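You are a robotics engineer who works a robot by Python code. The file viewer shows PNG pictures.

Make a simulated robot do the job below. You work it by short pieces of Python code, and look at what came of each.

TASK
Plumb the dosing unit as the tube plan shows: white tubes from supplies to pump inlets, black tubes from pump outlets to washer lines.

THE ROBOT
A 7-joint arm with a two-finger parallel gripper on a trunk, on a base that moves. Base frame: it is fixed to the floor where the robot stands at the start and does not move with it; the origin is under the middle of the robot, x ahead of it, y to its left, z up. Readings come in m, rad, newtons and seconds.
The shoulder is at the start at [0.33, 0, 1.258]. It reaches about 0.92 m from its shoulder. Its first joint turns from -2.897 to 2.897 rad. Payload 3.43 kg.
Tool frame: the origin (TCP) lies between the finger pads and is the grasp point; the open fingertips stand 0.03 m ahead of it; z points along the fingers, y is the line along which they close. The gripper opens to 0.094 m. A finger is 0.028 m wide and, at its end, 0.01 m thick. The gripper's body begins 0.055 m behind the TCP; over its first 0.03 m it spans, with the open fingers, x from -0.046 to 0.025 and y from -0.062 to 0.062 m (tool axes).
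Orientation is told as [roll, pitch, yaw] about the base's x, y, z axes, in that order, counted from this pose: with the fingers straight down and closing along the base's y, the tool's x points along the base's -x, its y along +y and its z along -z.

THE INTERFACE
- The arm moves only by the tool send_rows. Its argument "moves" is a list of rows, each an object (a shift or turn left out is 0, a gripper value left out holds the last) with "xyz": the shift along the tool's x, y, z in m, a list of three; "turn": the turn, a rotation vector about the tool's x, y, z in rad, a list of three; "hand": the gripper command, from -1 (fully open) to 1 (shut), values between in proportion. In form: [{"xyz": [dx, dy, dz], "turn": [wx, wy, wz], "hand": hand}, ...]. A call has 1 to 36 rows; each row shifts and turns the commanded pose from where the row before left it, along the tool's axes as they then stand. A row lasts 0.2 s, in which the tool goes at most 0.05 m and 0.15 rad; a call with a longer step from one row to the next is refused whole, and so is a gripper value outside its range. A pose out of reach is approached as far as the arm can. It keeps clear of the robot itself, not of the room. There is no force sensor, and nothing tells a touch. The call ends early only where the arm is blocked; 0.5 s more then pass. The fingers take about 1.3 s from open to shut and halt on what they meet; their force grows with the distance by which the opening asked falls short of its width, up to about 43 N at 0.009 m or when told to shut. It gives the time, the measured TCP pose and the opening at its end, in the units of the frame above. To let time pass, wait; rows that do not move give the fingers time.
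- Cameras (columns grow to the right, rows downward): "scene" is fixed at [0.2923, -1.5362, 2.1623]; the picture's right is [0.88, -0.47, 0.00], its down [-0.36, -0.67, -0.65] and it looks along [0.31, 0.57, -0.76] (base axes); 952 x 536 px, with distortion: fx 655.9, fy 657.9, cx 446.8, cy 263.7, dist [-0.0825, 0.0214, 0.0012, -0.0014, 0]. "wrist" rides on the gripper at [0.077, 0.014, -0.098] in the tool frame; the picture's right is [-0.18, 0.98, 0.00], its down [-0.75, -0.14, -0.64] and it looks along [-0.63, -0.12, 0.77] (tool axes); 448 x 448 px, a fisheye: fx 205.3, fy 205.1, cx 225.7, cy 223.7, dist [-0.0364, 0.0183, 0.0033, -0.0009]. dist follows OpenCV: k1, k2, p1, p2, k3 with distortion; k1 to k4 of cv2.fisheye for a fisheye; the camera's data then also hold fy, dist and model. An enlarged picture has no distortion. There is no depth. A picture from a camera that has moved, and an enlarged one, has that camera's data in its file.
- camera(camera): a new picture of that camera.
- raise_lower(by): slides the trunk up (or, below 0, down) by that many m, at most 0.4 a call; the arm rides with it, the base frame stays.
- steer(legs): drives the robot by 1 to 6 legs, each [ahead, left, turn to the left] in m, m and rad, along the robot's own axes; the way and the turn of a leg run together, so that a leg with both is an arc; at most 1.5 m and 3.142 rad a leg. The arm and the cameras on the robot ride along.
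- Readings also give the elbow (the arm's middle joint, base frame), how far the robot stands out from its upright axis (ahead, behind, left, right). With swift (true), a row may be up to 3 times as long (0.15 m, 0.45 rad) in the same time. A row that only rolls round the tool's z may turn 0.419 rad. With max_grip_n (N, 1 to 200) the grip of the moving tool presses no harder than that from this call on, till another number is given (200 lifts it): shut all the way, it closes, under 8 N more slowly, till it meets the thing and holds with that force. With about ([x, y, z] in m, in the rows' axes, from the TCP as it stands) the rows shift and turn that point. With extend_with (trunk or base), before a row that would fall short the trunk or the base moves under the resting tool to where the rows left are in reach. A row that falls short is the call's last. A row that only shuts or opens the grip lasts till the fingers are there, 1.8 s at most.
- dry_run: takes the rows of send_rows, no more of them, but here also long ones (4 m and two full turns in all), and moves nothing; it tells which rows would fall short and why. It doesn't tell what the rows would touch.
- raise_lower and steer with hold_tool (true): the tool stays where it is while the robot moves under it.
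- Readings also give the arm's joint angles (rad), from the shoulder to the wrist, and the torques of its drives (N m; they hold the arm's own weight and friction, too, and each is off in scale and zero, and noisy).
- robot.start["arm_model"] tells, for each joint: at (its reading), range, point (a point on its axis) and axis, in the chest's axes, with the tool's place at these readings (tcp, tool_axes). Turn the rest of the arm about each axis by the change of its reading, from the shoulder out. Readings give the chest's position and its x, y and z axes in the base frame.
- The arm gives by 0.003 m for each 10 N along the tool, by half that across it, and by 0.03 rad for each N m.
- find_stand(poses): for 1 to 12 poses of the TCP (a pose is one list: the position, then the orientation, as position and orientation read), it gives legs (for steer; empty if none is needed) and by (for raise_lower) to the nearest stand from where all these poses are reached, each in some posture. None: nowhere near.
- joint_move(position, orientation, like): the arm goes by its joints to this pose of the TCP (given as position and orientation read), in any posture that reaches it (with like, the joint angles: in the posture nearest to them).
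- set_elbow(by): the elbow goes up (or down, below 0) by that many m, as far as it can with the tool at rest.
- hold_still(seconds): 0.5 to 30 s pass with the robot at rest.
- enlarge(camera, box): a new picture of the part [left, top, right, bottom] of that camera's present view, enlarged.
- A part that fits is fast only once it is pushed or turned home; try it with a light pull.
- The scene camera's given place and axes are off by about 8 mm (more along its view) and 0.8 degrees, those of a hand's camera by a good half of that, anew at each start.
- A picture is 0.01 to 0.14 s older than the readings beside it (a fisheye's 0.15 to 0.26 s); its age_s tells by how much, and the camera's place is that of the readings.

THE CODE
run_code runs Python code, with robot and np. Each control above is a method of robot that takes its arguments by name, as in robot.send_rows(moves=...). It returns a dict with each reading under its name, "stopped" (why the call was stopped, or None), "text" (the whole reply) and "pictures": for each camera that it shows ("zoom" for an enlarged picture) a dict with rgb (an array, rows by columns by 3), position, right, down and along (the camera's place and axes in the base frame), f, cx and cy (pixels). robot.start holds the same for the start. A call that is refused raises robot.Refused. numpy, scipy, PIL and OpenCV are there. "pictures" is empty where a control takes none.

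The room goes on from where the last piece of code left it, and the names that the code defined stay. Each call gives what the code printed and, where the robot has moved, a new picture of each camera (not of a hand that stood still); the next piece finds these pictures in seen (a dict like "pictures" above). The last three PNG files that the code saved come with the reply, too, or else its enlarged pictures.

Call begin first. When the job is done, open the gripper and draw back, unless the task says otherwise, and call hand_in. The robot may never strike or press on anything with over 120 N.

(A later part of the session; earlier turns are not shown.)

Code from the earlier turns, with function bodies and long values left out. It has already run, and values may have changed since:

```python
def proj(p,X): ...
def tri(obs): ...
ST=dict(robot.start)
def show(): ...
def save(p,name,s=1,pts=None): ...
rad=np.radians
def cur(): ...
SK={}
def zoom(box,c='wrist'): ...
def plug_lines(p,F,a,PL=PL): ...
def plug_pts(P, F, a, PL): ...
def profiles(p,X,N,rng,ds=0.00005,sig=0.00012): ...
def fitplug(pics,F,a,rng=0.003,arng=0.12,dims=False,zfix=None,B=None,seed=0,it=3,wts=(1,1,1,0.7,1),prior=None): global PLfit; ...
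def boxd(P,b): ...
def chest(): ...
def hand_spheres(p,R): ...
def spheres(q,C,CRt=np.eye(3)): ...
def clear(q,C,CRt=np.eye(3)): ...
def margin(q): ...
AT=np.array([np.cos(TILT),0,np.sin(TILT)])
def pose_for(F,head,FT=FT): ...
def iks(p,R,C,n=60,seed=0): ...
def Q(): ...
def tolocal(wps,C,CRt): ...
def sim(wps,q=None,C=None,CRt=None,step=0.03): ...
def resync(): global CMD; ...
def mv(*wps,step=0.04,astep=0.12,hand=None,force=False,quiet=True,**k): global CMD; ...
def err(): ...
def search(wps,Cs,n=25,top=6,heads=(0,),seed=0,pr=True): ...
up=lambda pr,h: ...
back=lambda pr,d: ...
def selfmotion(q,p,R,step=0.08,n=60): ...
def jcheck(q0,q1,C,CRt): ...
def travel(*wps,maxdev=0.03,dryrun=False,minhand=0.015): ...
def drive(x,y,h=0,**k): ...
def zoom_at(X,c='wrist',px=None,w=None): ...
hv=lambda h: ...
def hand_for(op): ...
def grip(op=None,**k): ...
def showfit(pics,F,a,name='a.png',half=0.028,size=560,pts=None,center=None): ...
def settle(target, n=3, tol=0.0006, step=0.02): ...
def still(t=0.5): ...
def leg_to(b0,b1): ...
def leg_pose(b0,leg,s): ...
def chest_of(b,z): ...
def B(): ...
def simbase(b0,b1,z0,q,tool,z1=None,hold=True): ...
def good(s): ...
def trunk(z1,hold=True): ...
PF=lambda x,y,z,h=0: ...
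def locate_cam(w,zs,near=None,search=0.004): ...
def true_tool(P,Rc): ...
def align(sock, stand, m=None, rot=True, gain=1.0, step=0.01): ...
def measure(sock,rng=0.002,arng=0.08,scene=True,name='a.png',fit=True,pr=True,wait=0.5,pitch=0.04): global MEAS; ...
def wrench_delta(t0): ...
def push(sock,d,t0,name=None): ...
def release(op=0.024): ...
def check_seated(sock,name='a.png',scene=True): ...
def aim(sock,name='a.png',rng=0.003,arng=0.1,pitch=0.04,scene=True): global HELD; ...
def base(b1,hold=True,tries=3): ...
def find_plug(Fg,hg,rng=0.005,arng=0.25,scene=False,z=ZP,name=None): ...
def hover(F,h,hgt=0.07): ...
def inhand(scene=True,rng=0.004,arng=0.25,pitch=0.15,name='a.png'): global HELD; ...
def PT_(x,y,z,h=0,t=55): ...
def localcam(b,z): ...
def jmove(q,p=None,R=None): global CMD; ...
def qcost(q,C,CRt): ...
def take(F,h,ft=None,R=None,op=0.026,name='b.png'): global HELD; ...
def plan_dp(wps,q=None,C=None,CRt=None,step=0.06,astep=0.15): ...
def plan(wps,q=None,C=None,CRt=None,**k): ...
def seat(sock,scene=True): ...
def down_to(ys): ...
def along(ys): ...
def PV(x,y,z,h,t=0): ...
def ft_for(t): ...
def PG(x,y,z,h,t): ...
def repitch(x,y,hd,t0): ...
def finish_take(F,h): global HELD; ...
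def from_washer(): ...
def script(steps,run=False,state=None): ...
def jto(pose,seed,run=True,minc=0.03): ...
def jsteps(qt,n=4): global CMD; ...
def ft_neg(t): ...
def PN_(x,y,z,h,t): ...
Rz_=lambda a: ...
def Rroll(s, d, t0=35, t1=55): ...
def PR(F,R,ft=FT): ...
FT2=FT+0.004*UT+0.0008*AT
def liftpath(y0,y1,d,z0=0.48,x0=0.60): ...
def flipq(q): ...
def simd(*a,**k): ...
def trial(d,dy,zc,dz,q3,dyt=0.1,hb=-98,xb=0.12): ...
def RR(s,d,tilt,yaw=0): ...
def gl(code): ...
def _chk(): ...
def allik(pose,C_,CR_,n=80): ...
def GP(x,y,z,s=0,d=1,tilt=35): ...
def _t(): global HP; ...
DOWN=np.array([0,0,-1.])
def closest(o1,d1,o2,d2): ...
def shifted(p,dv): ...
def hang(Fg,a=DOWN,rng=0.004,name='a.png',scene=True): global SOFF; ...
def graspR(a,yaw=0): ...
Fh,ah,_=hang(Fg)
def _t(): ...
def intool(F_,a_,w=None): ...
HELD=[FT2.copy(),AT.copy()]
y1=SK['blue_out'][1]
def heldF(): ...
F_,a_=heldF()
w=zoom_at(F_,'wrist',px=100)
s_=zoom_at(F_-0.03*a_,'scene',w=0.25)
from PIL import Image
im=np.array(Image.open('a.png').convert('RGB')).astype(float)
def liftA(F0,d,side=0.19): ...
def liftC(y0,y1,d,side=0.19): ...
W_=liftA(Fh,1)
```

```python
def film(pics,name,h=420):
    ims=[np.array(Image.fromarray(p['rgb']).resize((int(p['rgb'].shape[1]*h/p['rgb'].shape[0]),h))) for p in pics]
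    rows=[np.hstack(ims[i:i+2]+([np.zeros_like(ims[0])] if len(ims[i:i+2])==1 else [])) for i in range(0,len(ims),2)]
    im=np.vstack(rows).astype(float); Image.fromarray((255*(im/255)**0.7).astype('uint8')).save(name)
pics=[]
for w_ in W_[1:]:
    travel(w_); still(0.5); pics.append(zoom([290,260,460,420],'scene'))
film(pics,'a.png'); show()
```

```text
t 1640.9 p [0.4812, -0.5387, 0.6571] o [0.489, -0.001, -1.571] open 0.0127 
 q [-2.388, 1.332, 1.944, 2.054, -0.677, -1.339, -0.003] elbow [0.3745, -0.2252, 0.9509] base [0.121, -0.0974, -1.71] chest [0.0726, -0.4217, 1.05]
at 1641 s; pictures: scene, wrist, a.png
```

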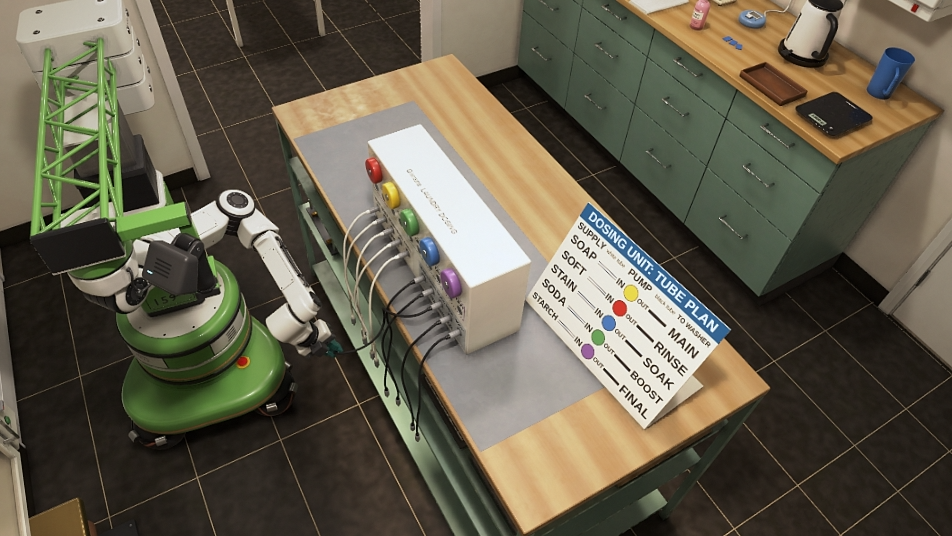

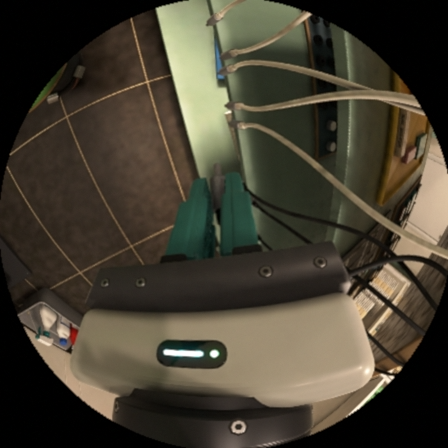

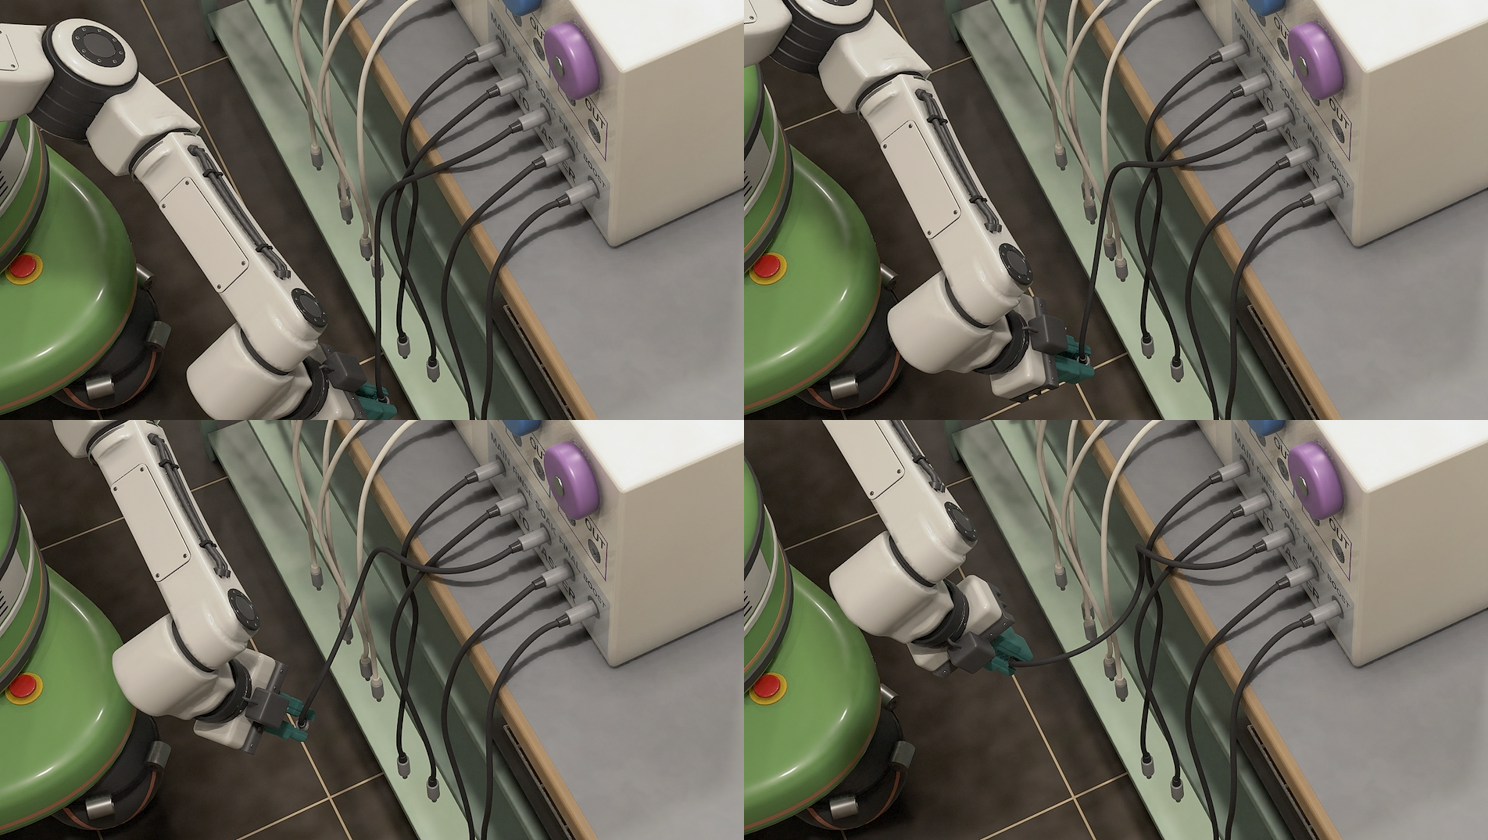

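```python
pics=[]
for z_ in (1.18,1.30):
    script([('Z',z_)],True); still(0.5); pics.append(zoom([270,200,460,390],'scene'))
WC=liftC(Fh[1],y1,1)
for w_ in WC[:2]:
    travel(w_); still(0.5); pics.append(zoom([270,200,460,390],'scene'))
film(pics,'a.png'); show()
```

```text
t 1650.3 p [0.4789, -0.535, 0.9577] o [0.001, 0.734, -3.137] open 0.0127 
 q [-2.37, 1.415, 1.965, 2.251, -0.463, -1.485, 1.368] elbow [0.3829, -0.2289, 1.2316] base [0.121, -0.0974, -1.71] chest [0.0728, -0.4227, 1.3031]
at 1650 s; pictures: scene, wrist, a.png
```

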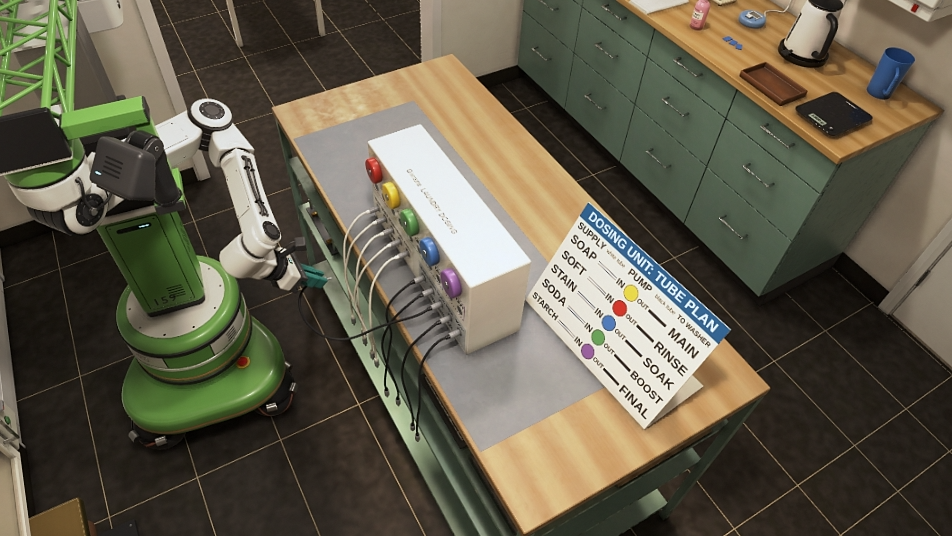

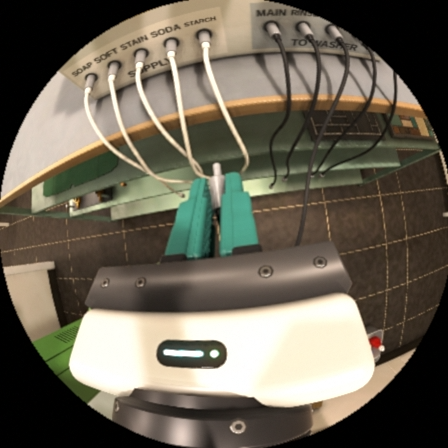

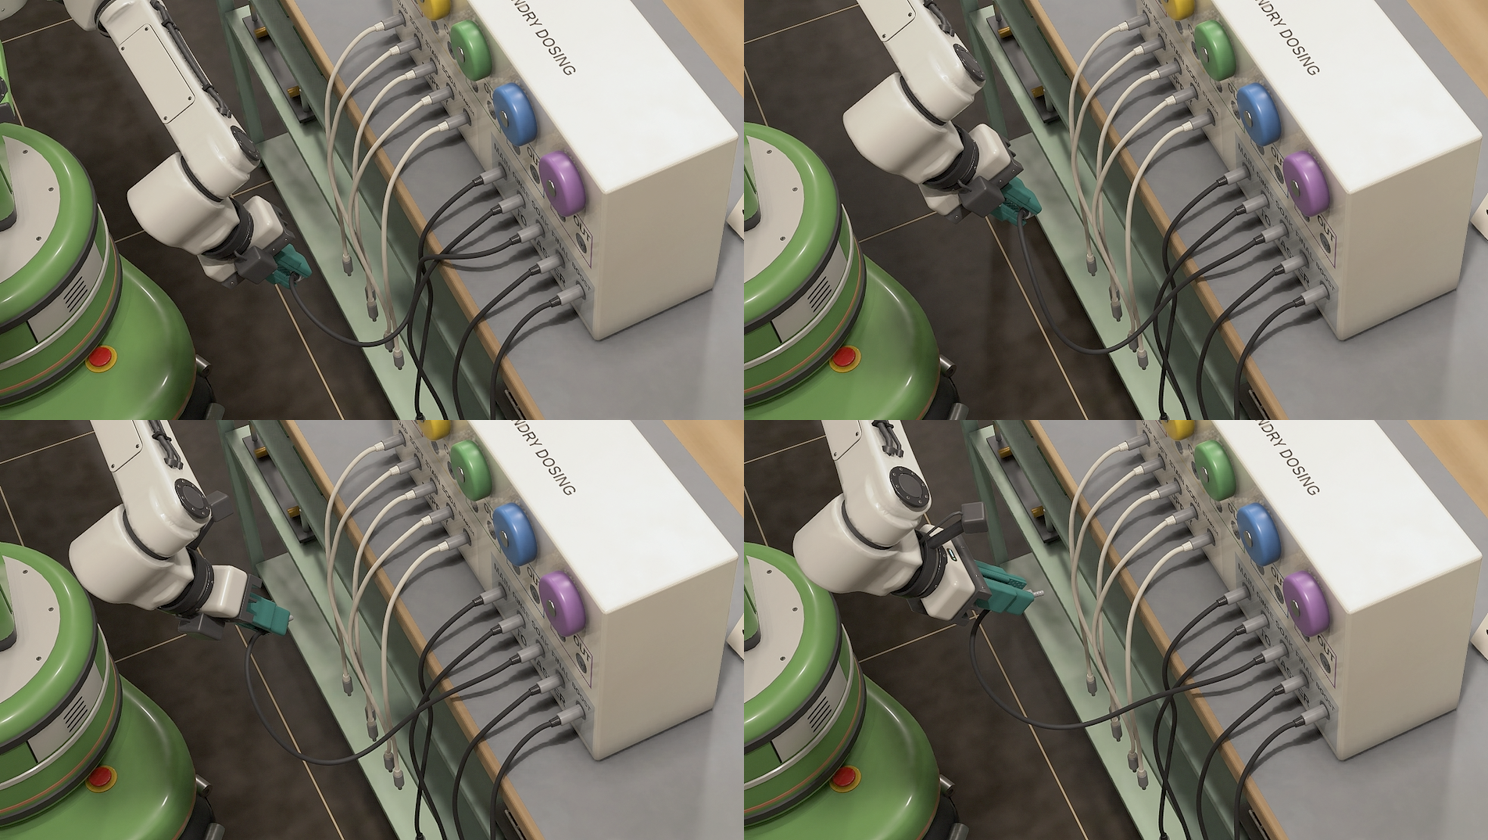

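```python
travel(*WC[2:]); still(1)
mv(GP(0.688,y1,0.9965,1,1,55),step=0.012)
m=measure('blue_out',rng=0.004,arng=0.12,pitch=0.1); show()
```

```text
rings 9 0.4 corr [-0.3  2.1  0.2] | tip-sock [-23.73   1.66  -0.69] axis [ 1.     0.015 -0.012] sc 0.49 | held [ 5.4 -0.2 42.9] [ 0.562 -0.01   0.827]
t 1656.5 p [0.6509, -0.7046, 1.0148] o [-0.001, 0.961, -3.137] open 0.0127 
 q [-1.911, 1.374, 1.674, 1.604, -0.401, -1.4, 1.574] elbow [0.4351, -0.3881, 1.2266] base [0.121, -0.0974, -1.71] chest [0.0747, -0.4226, 1.3002]
at 1656 s; pictures: scene, wrist, a.png
```

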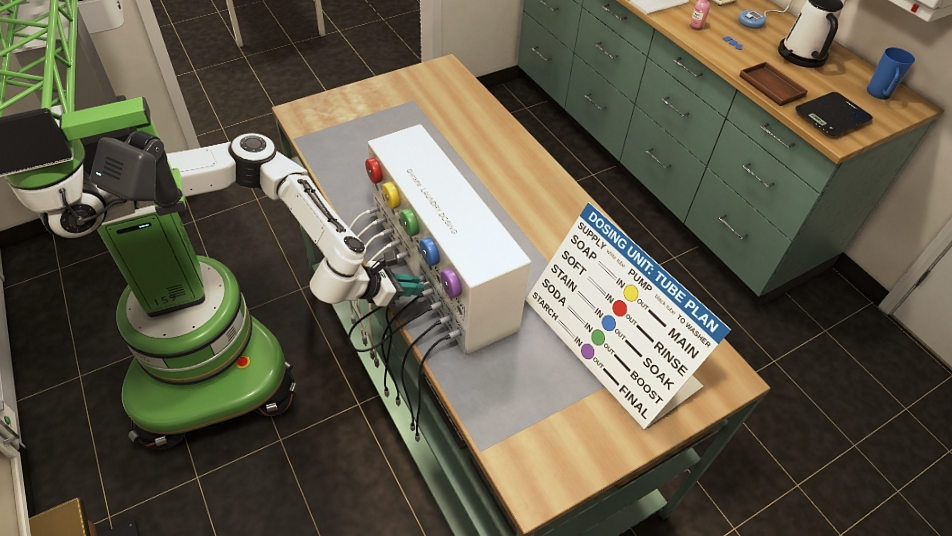

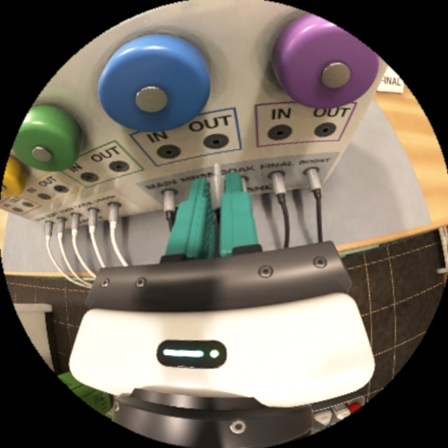

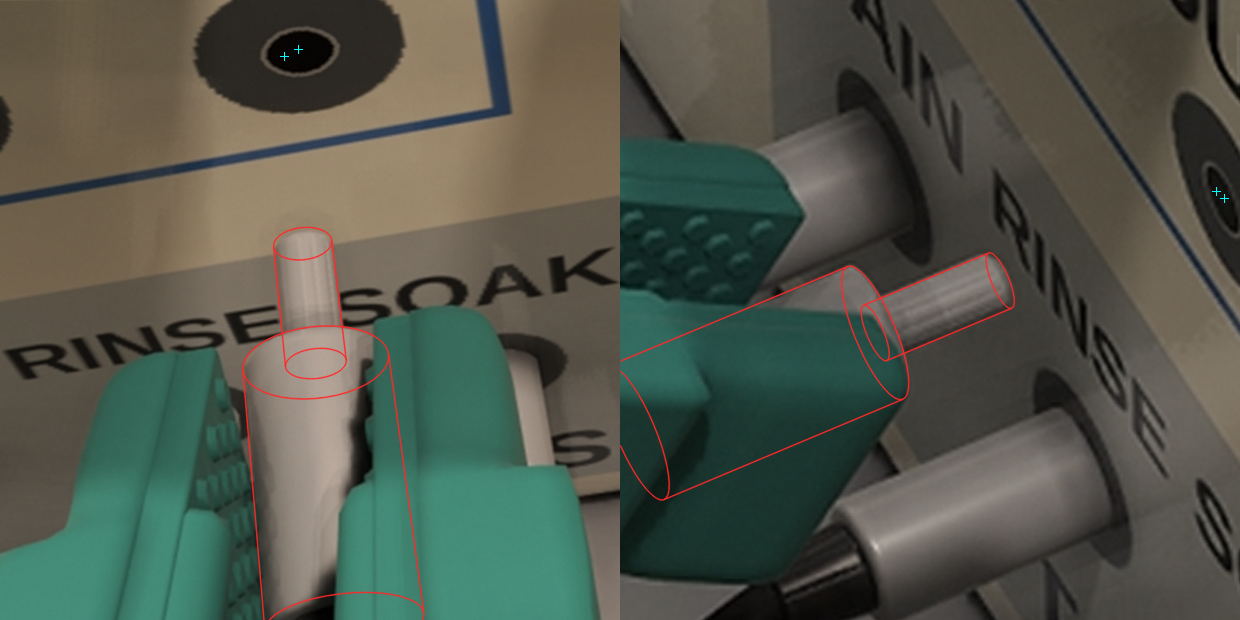

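```python
aim('blue_out')
```

```text
rings 9 0.38 corr [-0.1  1.8 -0.1] | tip-sock [-23.86   1.37  -0.54] axis [ 1.     0.015 -0.01 ] sc 0.48 | held [ 5.7 -0.1 42.4] [ 0.565 -0.01   0.825]
rings 8 0.48 corr [-0.6  1.6  0.3] | tip-sock [-6.61 -0.7   2.15] axis [ 1.    -0.017  0.005] sc 0.51 | held [ 6.2  0.4 41.2] [0.571 0.    0.821]
at 1658 s; pictures: scene, wrist, a.png
```

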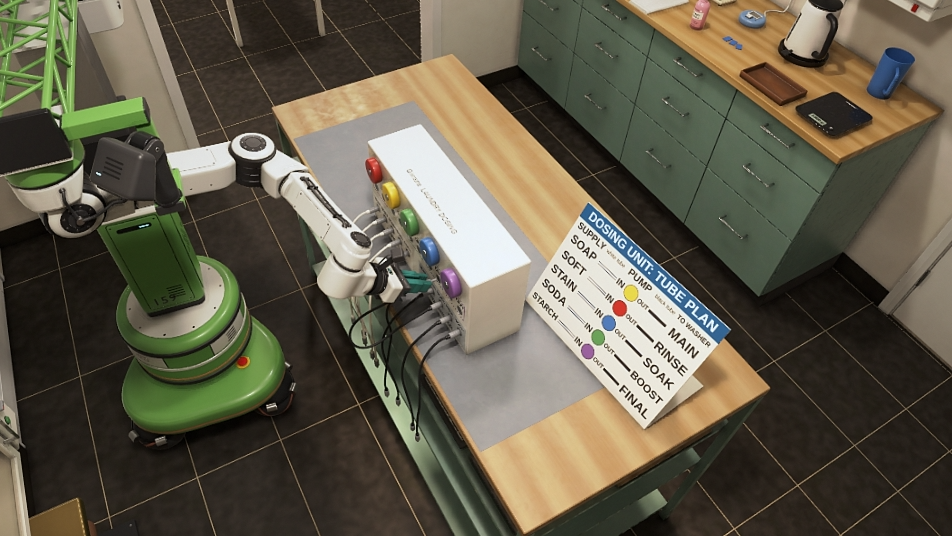

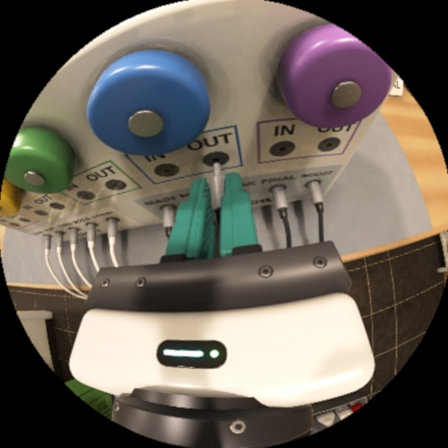

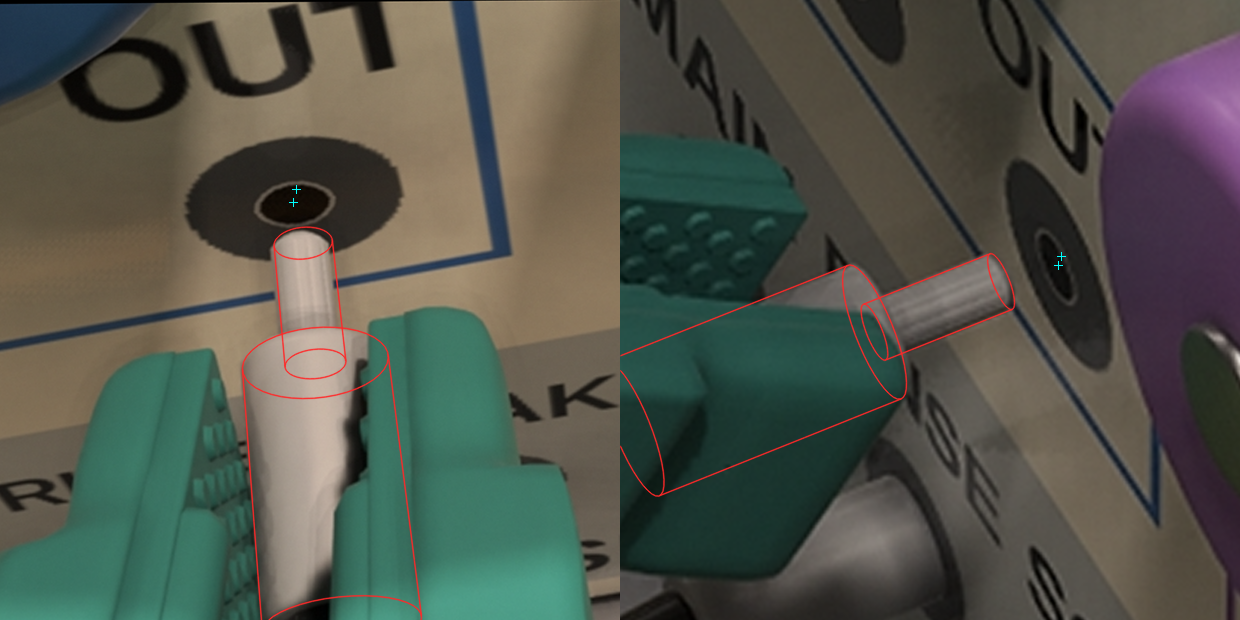

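```python
for i in range(3): m=measure('blue_out',rng=0.002,arng=0.04,pitch=0.02)
print(MEAS.keys() if isinstance(MEAS,dict) else MEAS)
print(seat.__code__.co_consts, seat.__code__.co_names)
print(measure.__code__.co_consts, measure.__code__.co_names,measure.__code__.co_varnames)
```

```text
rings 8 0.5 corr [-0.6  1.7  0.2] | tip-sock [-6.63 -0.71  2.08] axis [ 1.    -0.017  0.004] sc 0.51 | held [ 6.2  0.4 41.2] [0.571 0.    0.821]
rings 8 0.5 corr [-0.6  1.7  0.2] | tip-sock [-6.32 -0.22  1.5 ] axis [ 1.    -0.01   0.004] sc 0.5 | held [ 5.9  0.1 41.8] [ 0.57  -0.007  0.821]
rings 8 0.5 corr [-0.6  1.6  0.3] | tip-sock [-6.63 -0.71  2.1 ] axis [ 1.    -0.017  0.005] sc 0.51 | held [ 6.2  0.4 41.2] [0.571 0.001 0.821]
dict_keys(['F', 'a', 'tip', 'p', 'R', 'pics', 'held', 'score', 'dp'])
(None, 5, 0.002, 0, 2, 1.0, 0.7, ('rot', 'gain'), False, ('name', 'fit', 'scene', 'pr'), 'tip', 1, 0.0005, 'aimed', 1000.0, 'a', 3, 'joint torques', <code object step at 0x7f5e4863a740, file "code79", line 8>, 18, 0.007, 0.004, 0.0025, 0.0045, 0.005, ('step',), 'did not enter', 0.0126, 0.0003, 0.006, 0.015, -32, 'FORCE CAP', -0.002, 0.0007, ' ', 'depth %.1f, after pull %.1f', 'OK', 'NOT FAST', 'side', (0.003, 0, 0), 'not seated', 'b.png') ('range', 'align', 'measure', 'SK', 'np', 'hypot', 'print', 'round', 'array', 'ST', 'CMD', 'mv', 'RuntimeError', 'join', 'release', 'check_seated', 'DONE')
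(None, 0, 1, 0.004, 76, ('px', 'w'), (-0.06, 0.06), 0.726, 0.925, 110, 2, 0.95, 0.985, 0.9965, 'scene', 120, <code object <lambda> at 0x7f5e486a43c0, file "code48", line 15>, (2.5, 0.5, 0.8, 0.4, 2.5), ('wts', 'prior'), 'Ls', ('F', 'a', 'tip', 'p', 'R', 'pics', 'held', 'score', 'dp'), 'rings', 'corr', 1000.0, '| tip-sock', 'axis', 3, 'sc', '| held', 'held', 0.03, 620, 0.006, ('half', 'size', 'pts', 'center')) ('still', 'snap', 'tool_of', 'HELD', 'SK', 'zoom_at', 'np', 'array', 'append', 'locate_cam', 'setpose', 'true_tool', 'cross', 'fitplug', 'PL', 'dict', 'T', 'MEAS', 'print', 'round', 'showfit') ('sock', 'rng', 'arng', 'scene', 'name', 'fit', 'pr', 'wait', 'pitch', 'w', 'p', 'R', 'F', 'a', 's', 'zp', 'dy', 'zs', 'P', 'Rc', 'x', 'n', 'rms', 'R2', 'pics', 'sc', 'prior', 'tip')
at 1660 s; pictures: scene, wrist, a.png
```

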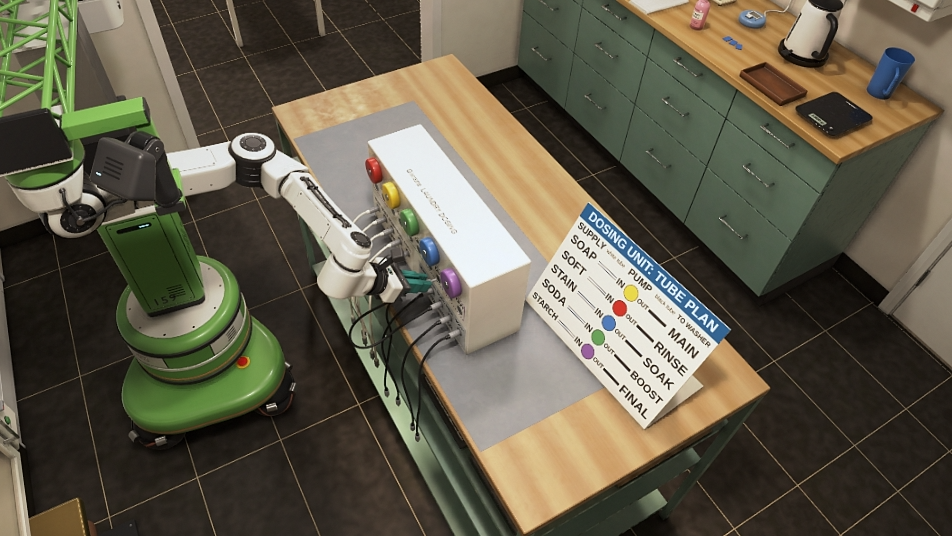

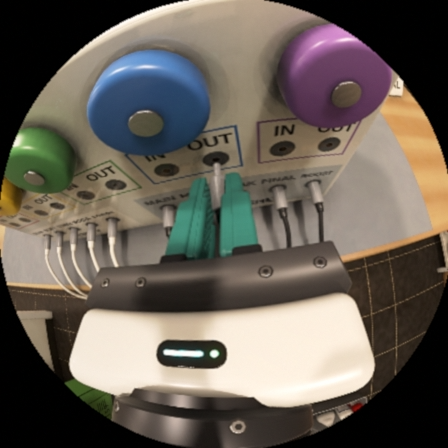

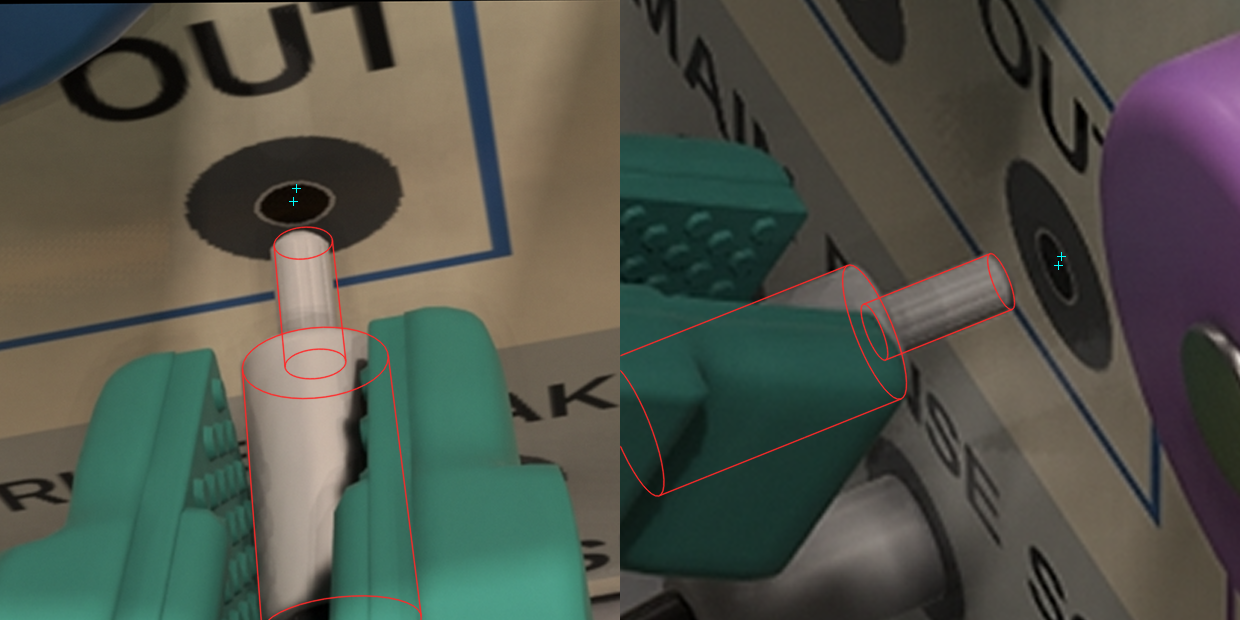

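```python
HELD=[np.array([0.0057,0.0,0.0422]),np.array([0.567,-0.006,0.823])/np.linalg.norm([0.567,-0.006,0.823])]
seat('blue_out'); show()
```

```text
aimed [-1.55 -0.32  0.05] [ 1.     0.007 -0.   ] 3
-0.0/-2N 1.5/-0N 2.5/1N 4.6/6N 8.4/10N 9.1/12N 11.9/10N 13.1/10N 13.8/13N 13.8/19N 13.8/-2N 13.8/-4N
depth 13.8, after pull 13.8 OK side [ 0.  -0.4]
blue_out rings 8 body front - socket, mm [ 0.09 -0.13  0.04] axis [1.    0.001 0.009] 0.66
t 1682.1 p [0.6495, -0.7043, 1.066] o [-0.001, 0.965, -3.14] open 0.0236 
 q [-1.925, 1.44, 1.614, 1.656, -0.473, -1.449, 1.614] elbow [0.4384, -0.3794, 1.2509] base [0.121, -0.0974, -1.71] chest [0.0724, -0.4228, 1.3019]
at 1682 s; pictures: scene, wrist, b.png
```

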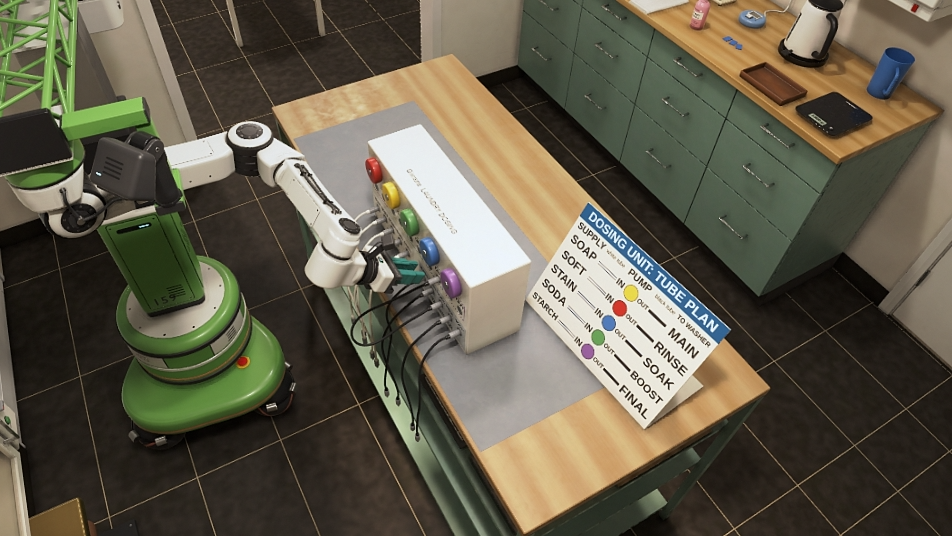

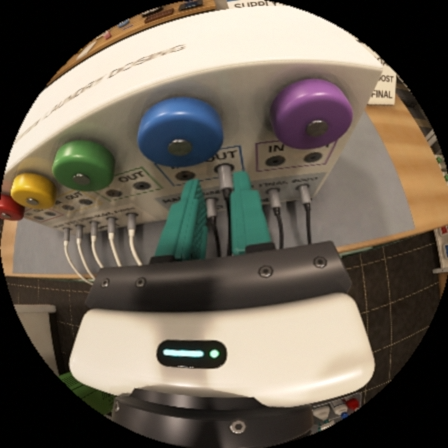

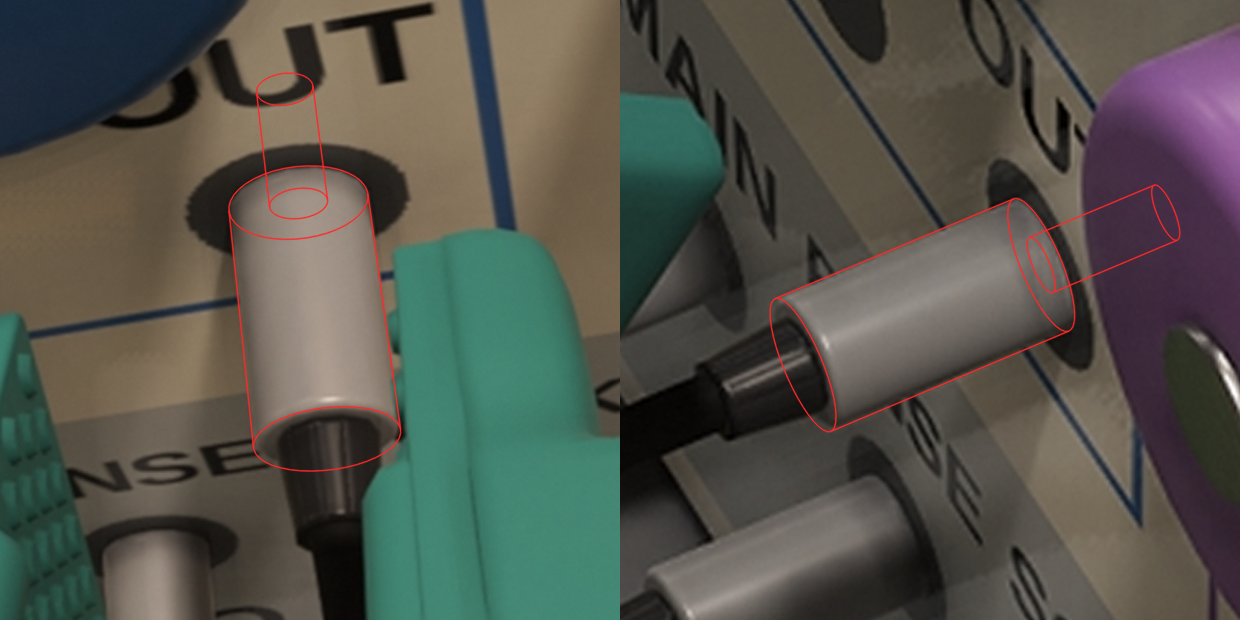

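```python
mv(GP(0.60,y1,1.07,1,1,50),GP(0.50,y1,1.05,1,1,42)); still(1)
sL=zoom([330,260,470,400],'scene'); save(sL,'a.png',1)
wL=zoom([110,0,340,230],'wrist'); save(wL,'b.png',2)
```

```text
at 1685 s; pictures: scene, wrist, a.png, b.png
```

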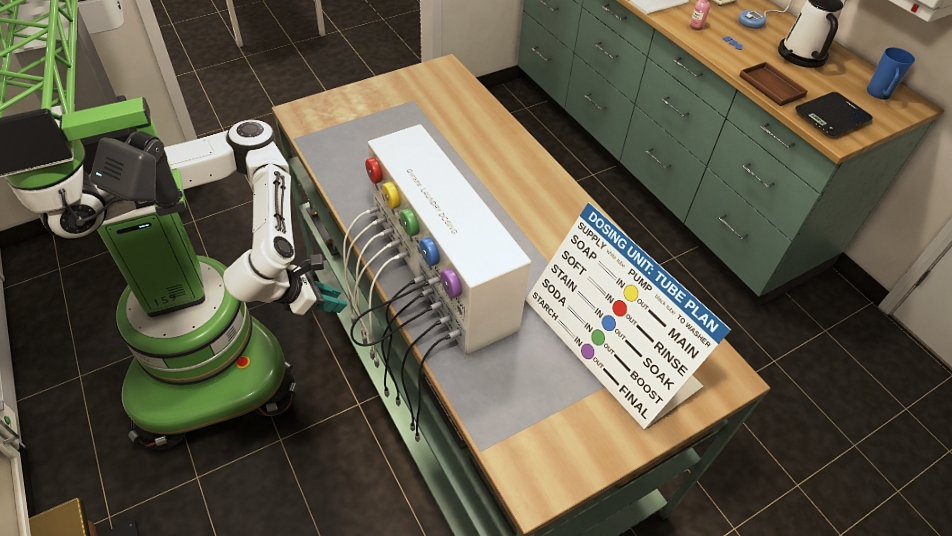

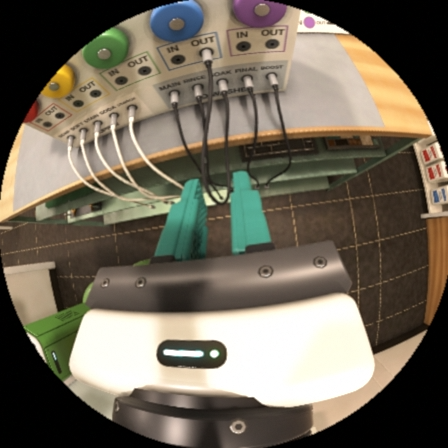

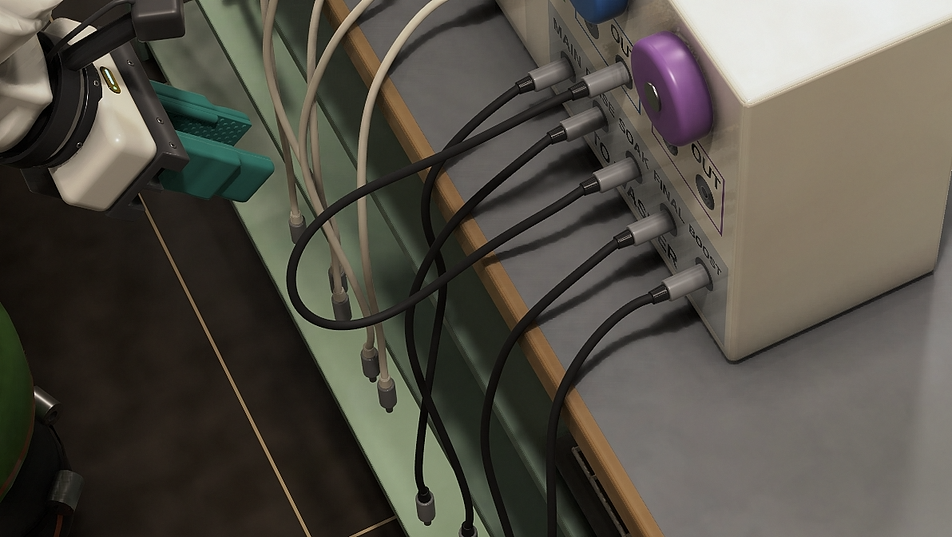

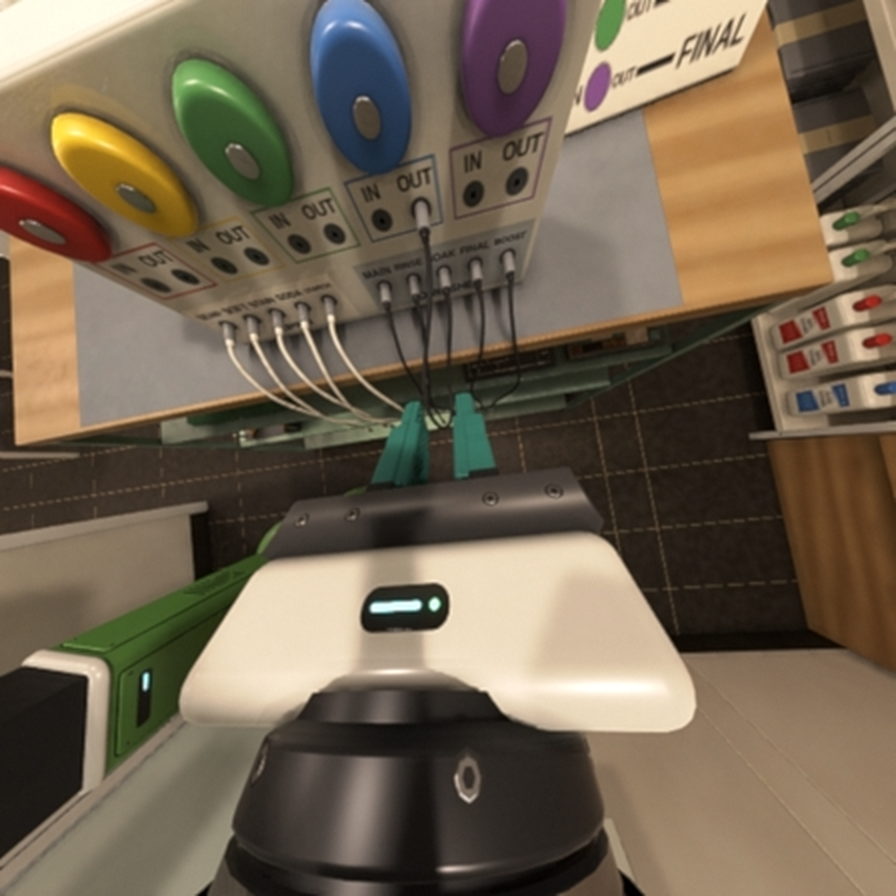

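```python
print(tri([(sL,(293,290)),(wL,(219,212))]))
XR=0.465
def liftA(F0,d,side=0.19):
    x0,y0,z0=F0
    W=[([x0-0.02,y0,z0+0.02],0,35),([0.535,y0+d*0.01,z0+0.04],0.0,35),([0.50,y0+d*0.35*side,z0+0.07],0.1,33),([0.48,y0+d*0.7*side,z0+0.115],0.3,30),([XR,y0+d*side,z0+0.17],0.5,28)]
    return [PR(F_,RR(s,d,t),FT2) for F_,s,t in W]
def liftC(y0,y1,d,side=0.19):
    ya=y0+d*side
    W=[([XR+0.005,ya,0.91],0.75,33),([XR+0.015,ya,0.97],1,38),([0.52,(ya+y1)/2,1.02],1,46),([0.60,y1,1.025],1,55)]
    return [PR(F_,RR(s,d,t),FT2) for F_,s,t in W]
def godown(y,d,yb):
    return [('r',[0.12,yb,rad(-98)]),('t',GP(XR,y,0.99,1,d,36),GP(XR,y,0.92,0.5,d,28),GP(XR,y,0.84,0,d,28)),('Z',1.05),('t',GP(0.52,y,0.53))]
HP['MAIN']
st=godown(-0.633,1,0.02)
_=script(st+[('m',GP(0.594,-0.633,0.455)),('t',*liftA([0.594,-0.633,0.455],1)),('Z',1.30),('t',*liftC(-0.633,-0.506,1)),('m',GP(0.726,-0.506,0.9965,1,1,55))])
```

```text
(array([ 0.5151, -0.6745,  0.8748]), [0.0023, 0.0023])
r  {'ok': True, 'margin': 0.202, 'arm': 0.236, 'hand': 0.237, 'jump': 0.0, 'bx': (np.float64(0.12), np.float64(0.12)), 'q': array([-1.9 ,  1.47,  1.57,  2.06, -0.76, -1.8 ,  1.38])}
t  {'ok': True, 'margin': 0.305, 'arm': 0.221, 'hand': 0.18, 'jump': 0, 'q': array([-1.74,  1.27,  1.86,  1.68, -0.74, -1.43, -1.83])}
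Z  {'ok': True, 'margin': 0.572, 'arm': 0.146, 'hand': 0.156, 'jump': 0.0, 'bx': (np.float64(0.12), np.float64(0.12)), 'q': array([-1.74,  1.27,  1.86,  1.68, -0.74, -1.43, -1.83])}
t  {'ok': True, 'margin': 0.586, 'arm': 0.136, 'hand': 0.115, 'jump': 0, 'q': array([-1.79,  1.02,  1.74,  1.51, -0.4 , -1.4 , -1.63])}
m  {'ok': np.True_, 'margin': 0.608, 'arm': 0.063, 'hand': 0.041, 'jump': 0.14, 'q': array([-1.66,  0.95,  1.66,  1.03, -0.4 , -1.07, -1.5 ])}
t  {'ok': True, 'margin': 0.43, 'arm': 0.063, 'hand': 0.041, 'jump': 0, 'q': array([-2.29,  1.35,  1.97,  2.14, -0.67, -1.42, -0.16])}
Z  {'ok': True, 'margin': 0.43, 'arm': 0.167, 'hand': 0.148, 'jump': 0.0, 'bx': (np.float64(0.12), np.float64(0.12)), 'q': array([-2.29,  1.35,  1.97,  2.14, -0.67, -1.42, -0.16])}
t  {'ok': True, 'margin': 0.241, 'arm': 0.228, 'hand': 0.166, 'jump': 0, 'q': array([-2.18,  1.37,  1.68,  2.09, -0.38, -1.62,  1.54])}
m  {'ok': np.True_, 'margin': 0.386, 'arm': 0.1, 'hand': 0.041, 'jump': 0.1, 'q': array([-2.12,  1.36,  1.66,  1.65, -0.4 , -1.27,  1.69])}
at 1685 s; pictures: none, as the robot has not moved
```

```python
def pregrasp(Fg,back=0.05,a=DOWN):
    Pg=PR(Fg,graspR(a),FT2)
    mv((Pg[0]-back*Pg[1][:,2],Pg[1]),step=0.02); still(0.8)
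script(st,True)
grip(0.027)
Fg=HP['MAIN']+np.array([-0.001,-0.003,0.005])
pregrasp(Fg)
SOFF=np.array([-0.0011,-0.0024,-0.0014])
Fh,ah,_=hang(Fg,rng=0.006)
```

```text
wrist only [ 0.5914 -0.6361  0.4568] 0.62 scene sc 0.6 gap mm [-0.1 -0.3 -0.2] -> F [ 0.5922 -0.636   0.4565] a [ 0.003  0.007 -1.   ] 0.58
at 1700 s; pictures: scene, wrist, a.png
```

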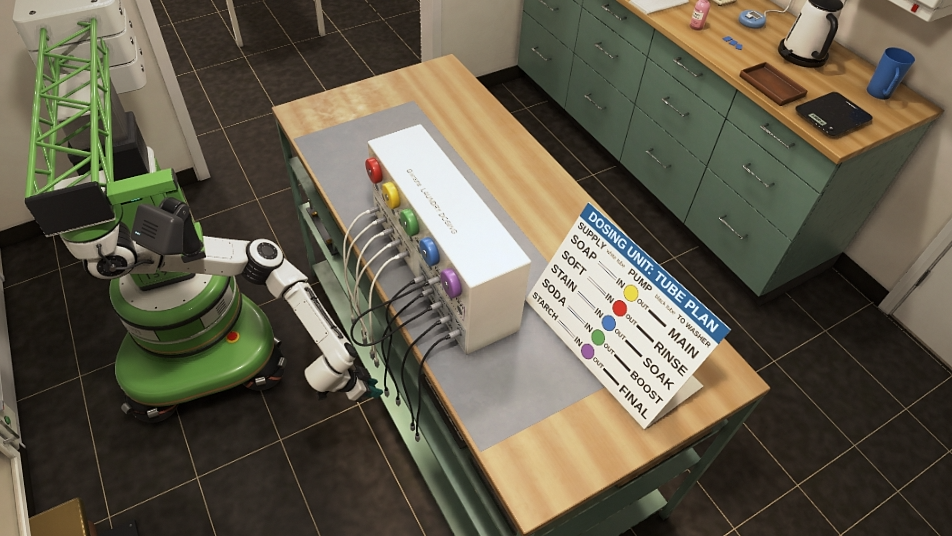

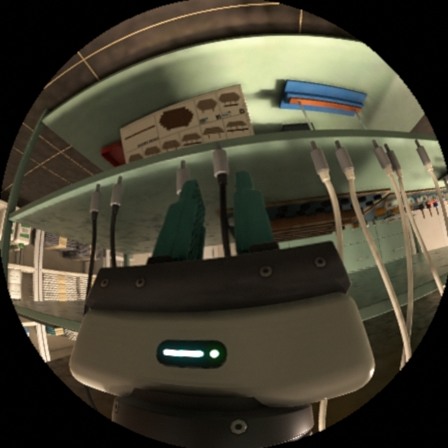

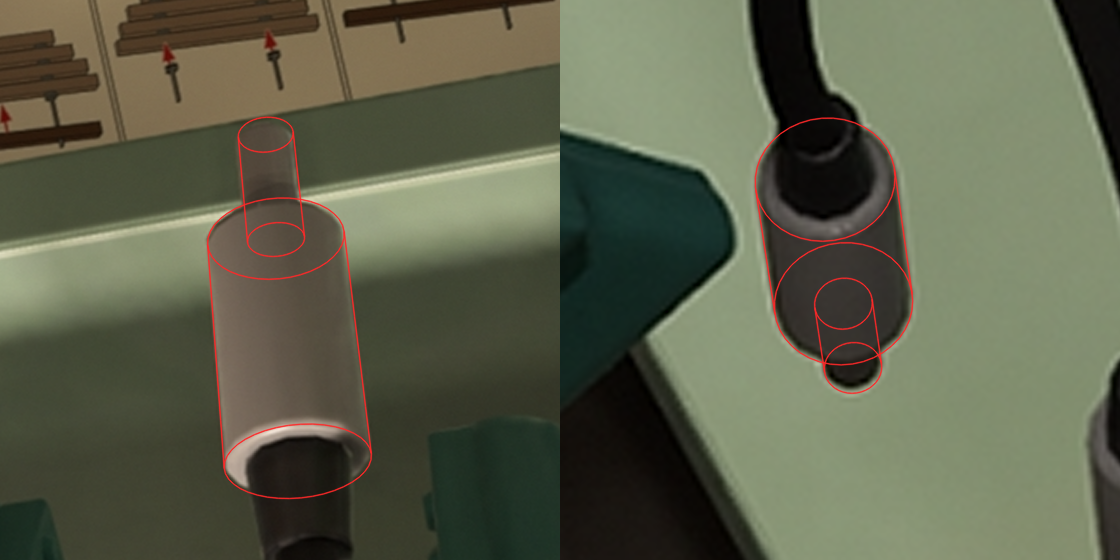

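```python
def catch(Fh,ah=DOWN,name='b.png'):
    global HELD
    P=PR(Fh,graspR(ah),FT2)
    mv(P,step=0.01); settle(P); still(0.5)
    F2,a2,sc=hang(Fh,ah,rng=0.002,scene=False,name=None)
    ft,at=intool(F2,a2); print('in tool before closing',np.round(ft*1e3,1),np.round(at,3),round(sc,2))
    if abs(ft[1])>0.004: raise RuntimeError('off centre')
    grip(None); still(0.5); print('opening',ST['opening'])
    if not 0.011<ST['opening']<0.0135: raise RuntimeError('bad grip')
    HELD=[FT2.copy(),AT.copy()]
def lift(Fh,y1,d,side=0.19,box=None):
    W=liftA(Fh,d,side); pics=[]
    def pic():
        still(0.5); c=proj(seen['scene'],np.array([0.56,Fh[1]+d*0.07,0.8])); c=np.ravel(c)
        pics.append(zoom([int(c[0]-95),int(c[1]-95),int(c[0]+95),int(c[1]+85)],'scene'))
    mv(W[0],step=0.01); mv(W[1],step=0.015)
    for w_ in W[2:]: travel(w_)
    pic()
    script([('Z',1.30 if d>0 else 1.33)],True); pic()
    WC=liftC(Fh[1],y1,d,side)
    travel(WC[0]); travel(WC[1]); pic()
    travel(WC[2]); travel(WC[3]); pic()
    film(pics,'a.png')
catch(Fh)
y1=SK['yellow_out'][1]
lift(Fh,y1,1); show()
```

```text
in tool before closing [ 4.4  0.6 46.3] [0.585 0.01  0.811] 0.62
opening 0.0124
t 1724.7 p [0.5616, -0.5046, 1.045] o [0.001, 0.962, 3.141] open 0.0123 
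 q [-2.176, 1.358, 1.67, 2.08, -0.375, -1.623, 1.555] elbow [0.4105, -0.1752, 1.2199] base [0.1186, 0.0203, -1.709] chest [0.0717, -0.3053, 1.2995]
at 1725 s; pictures: scene, wrist, a.png
```

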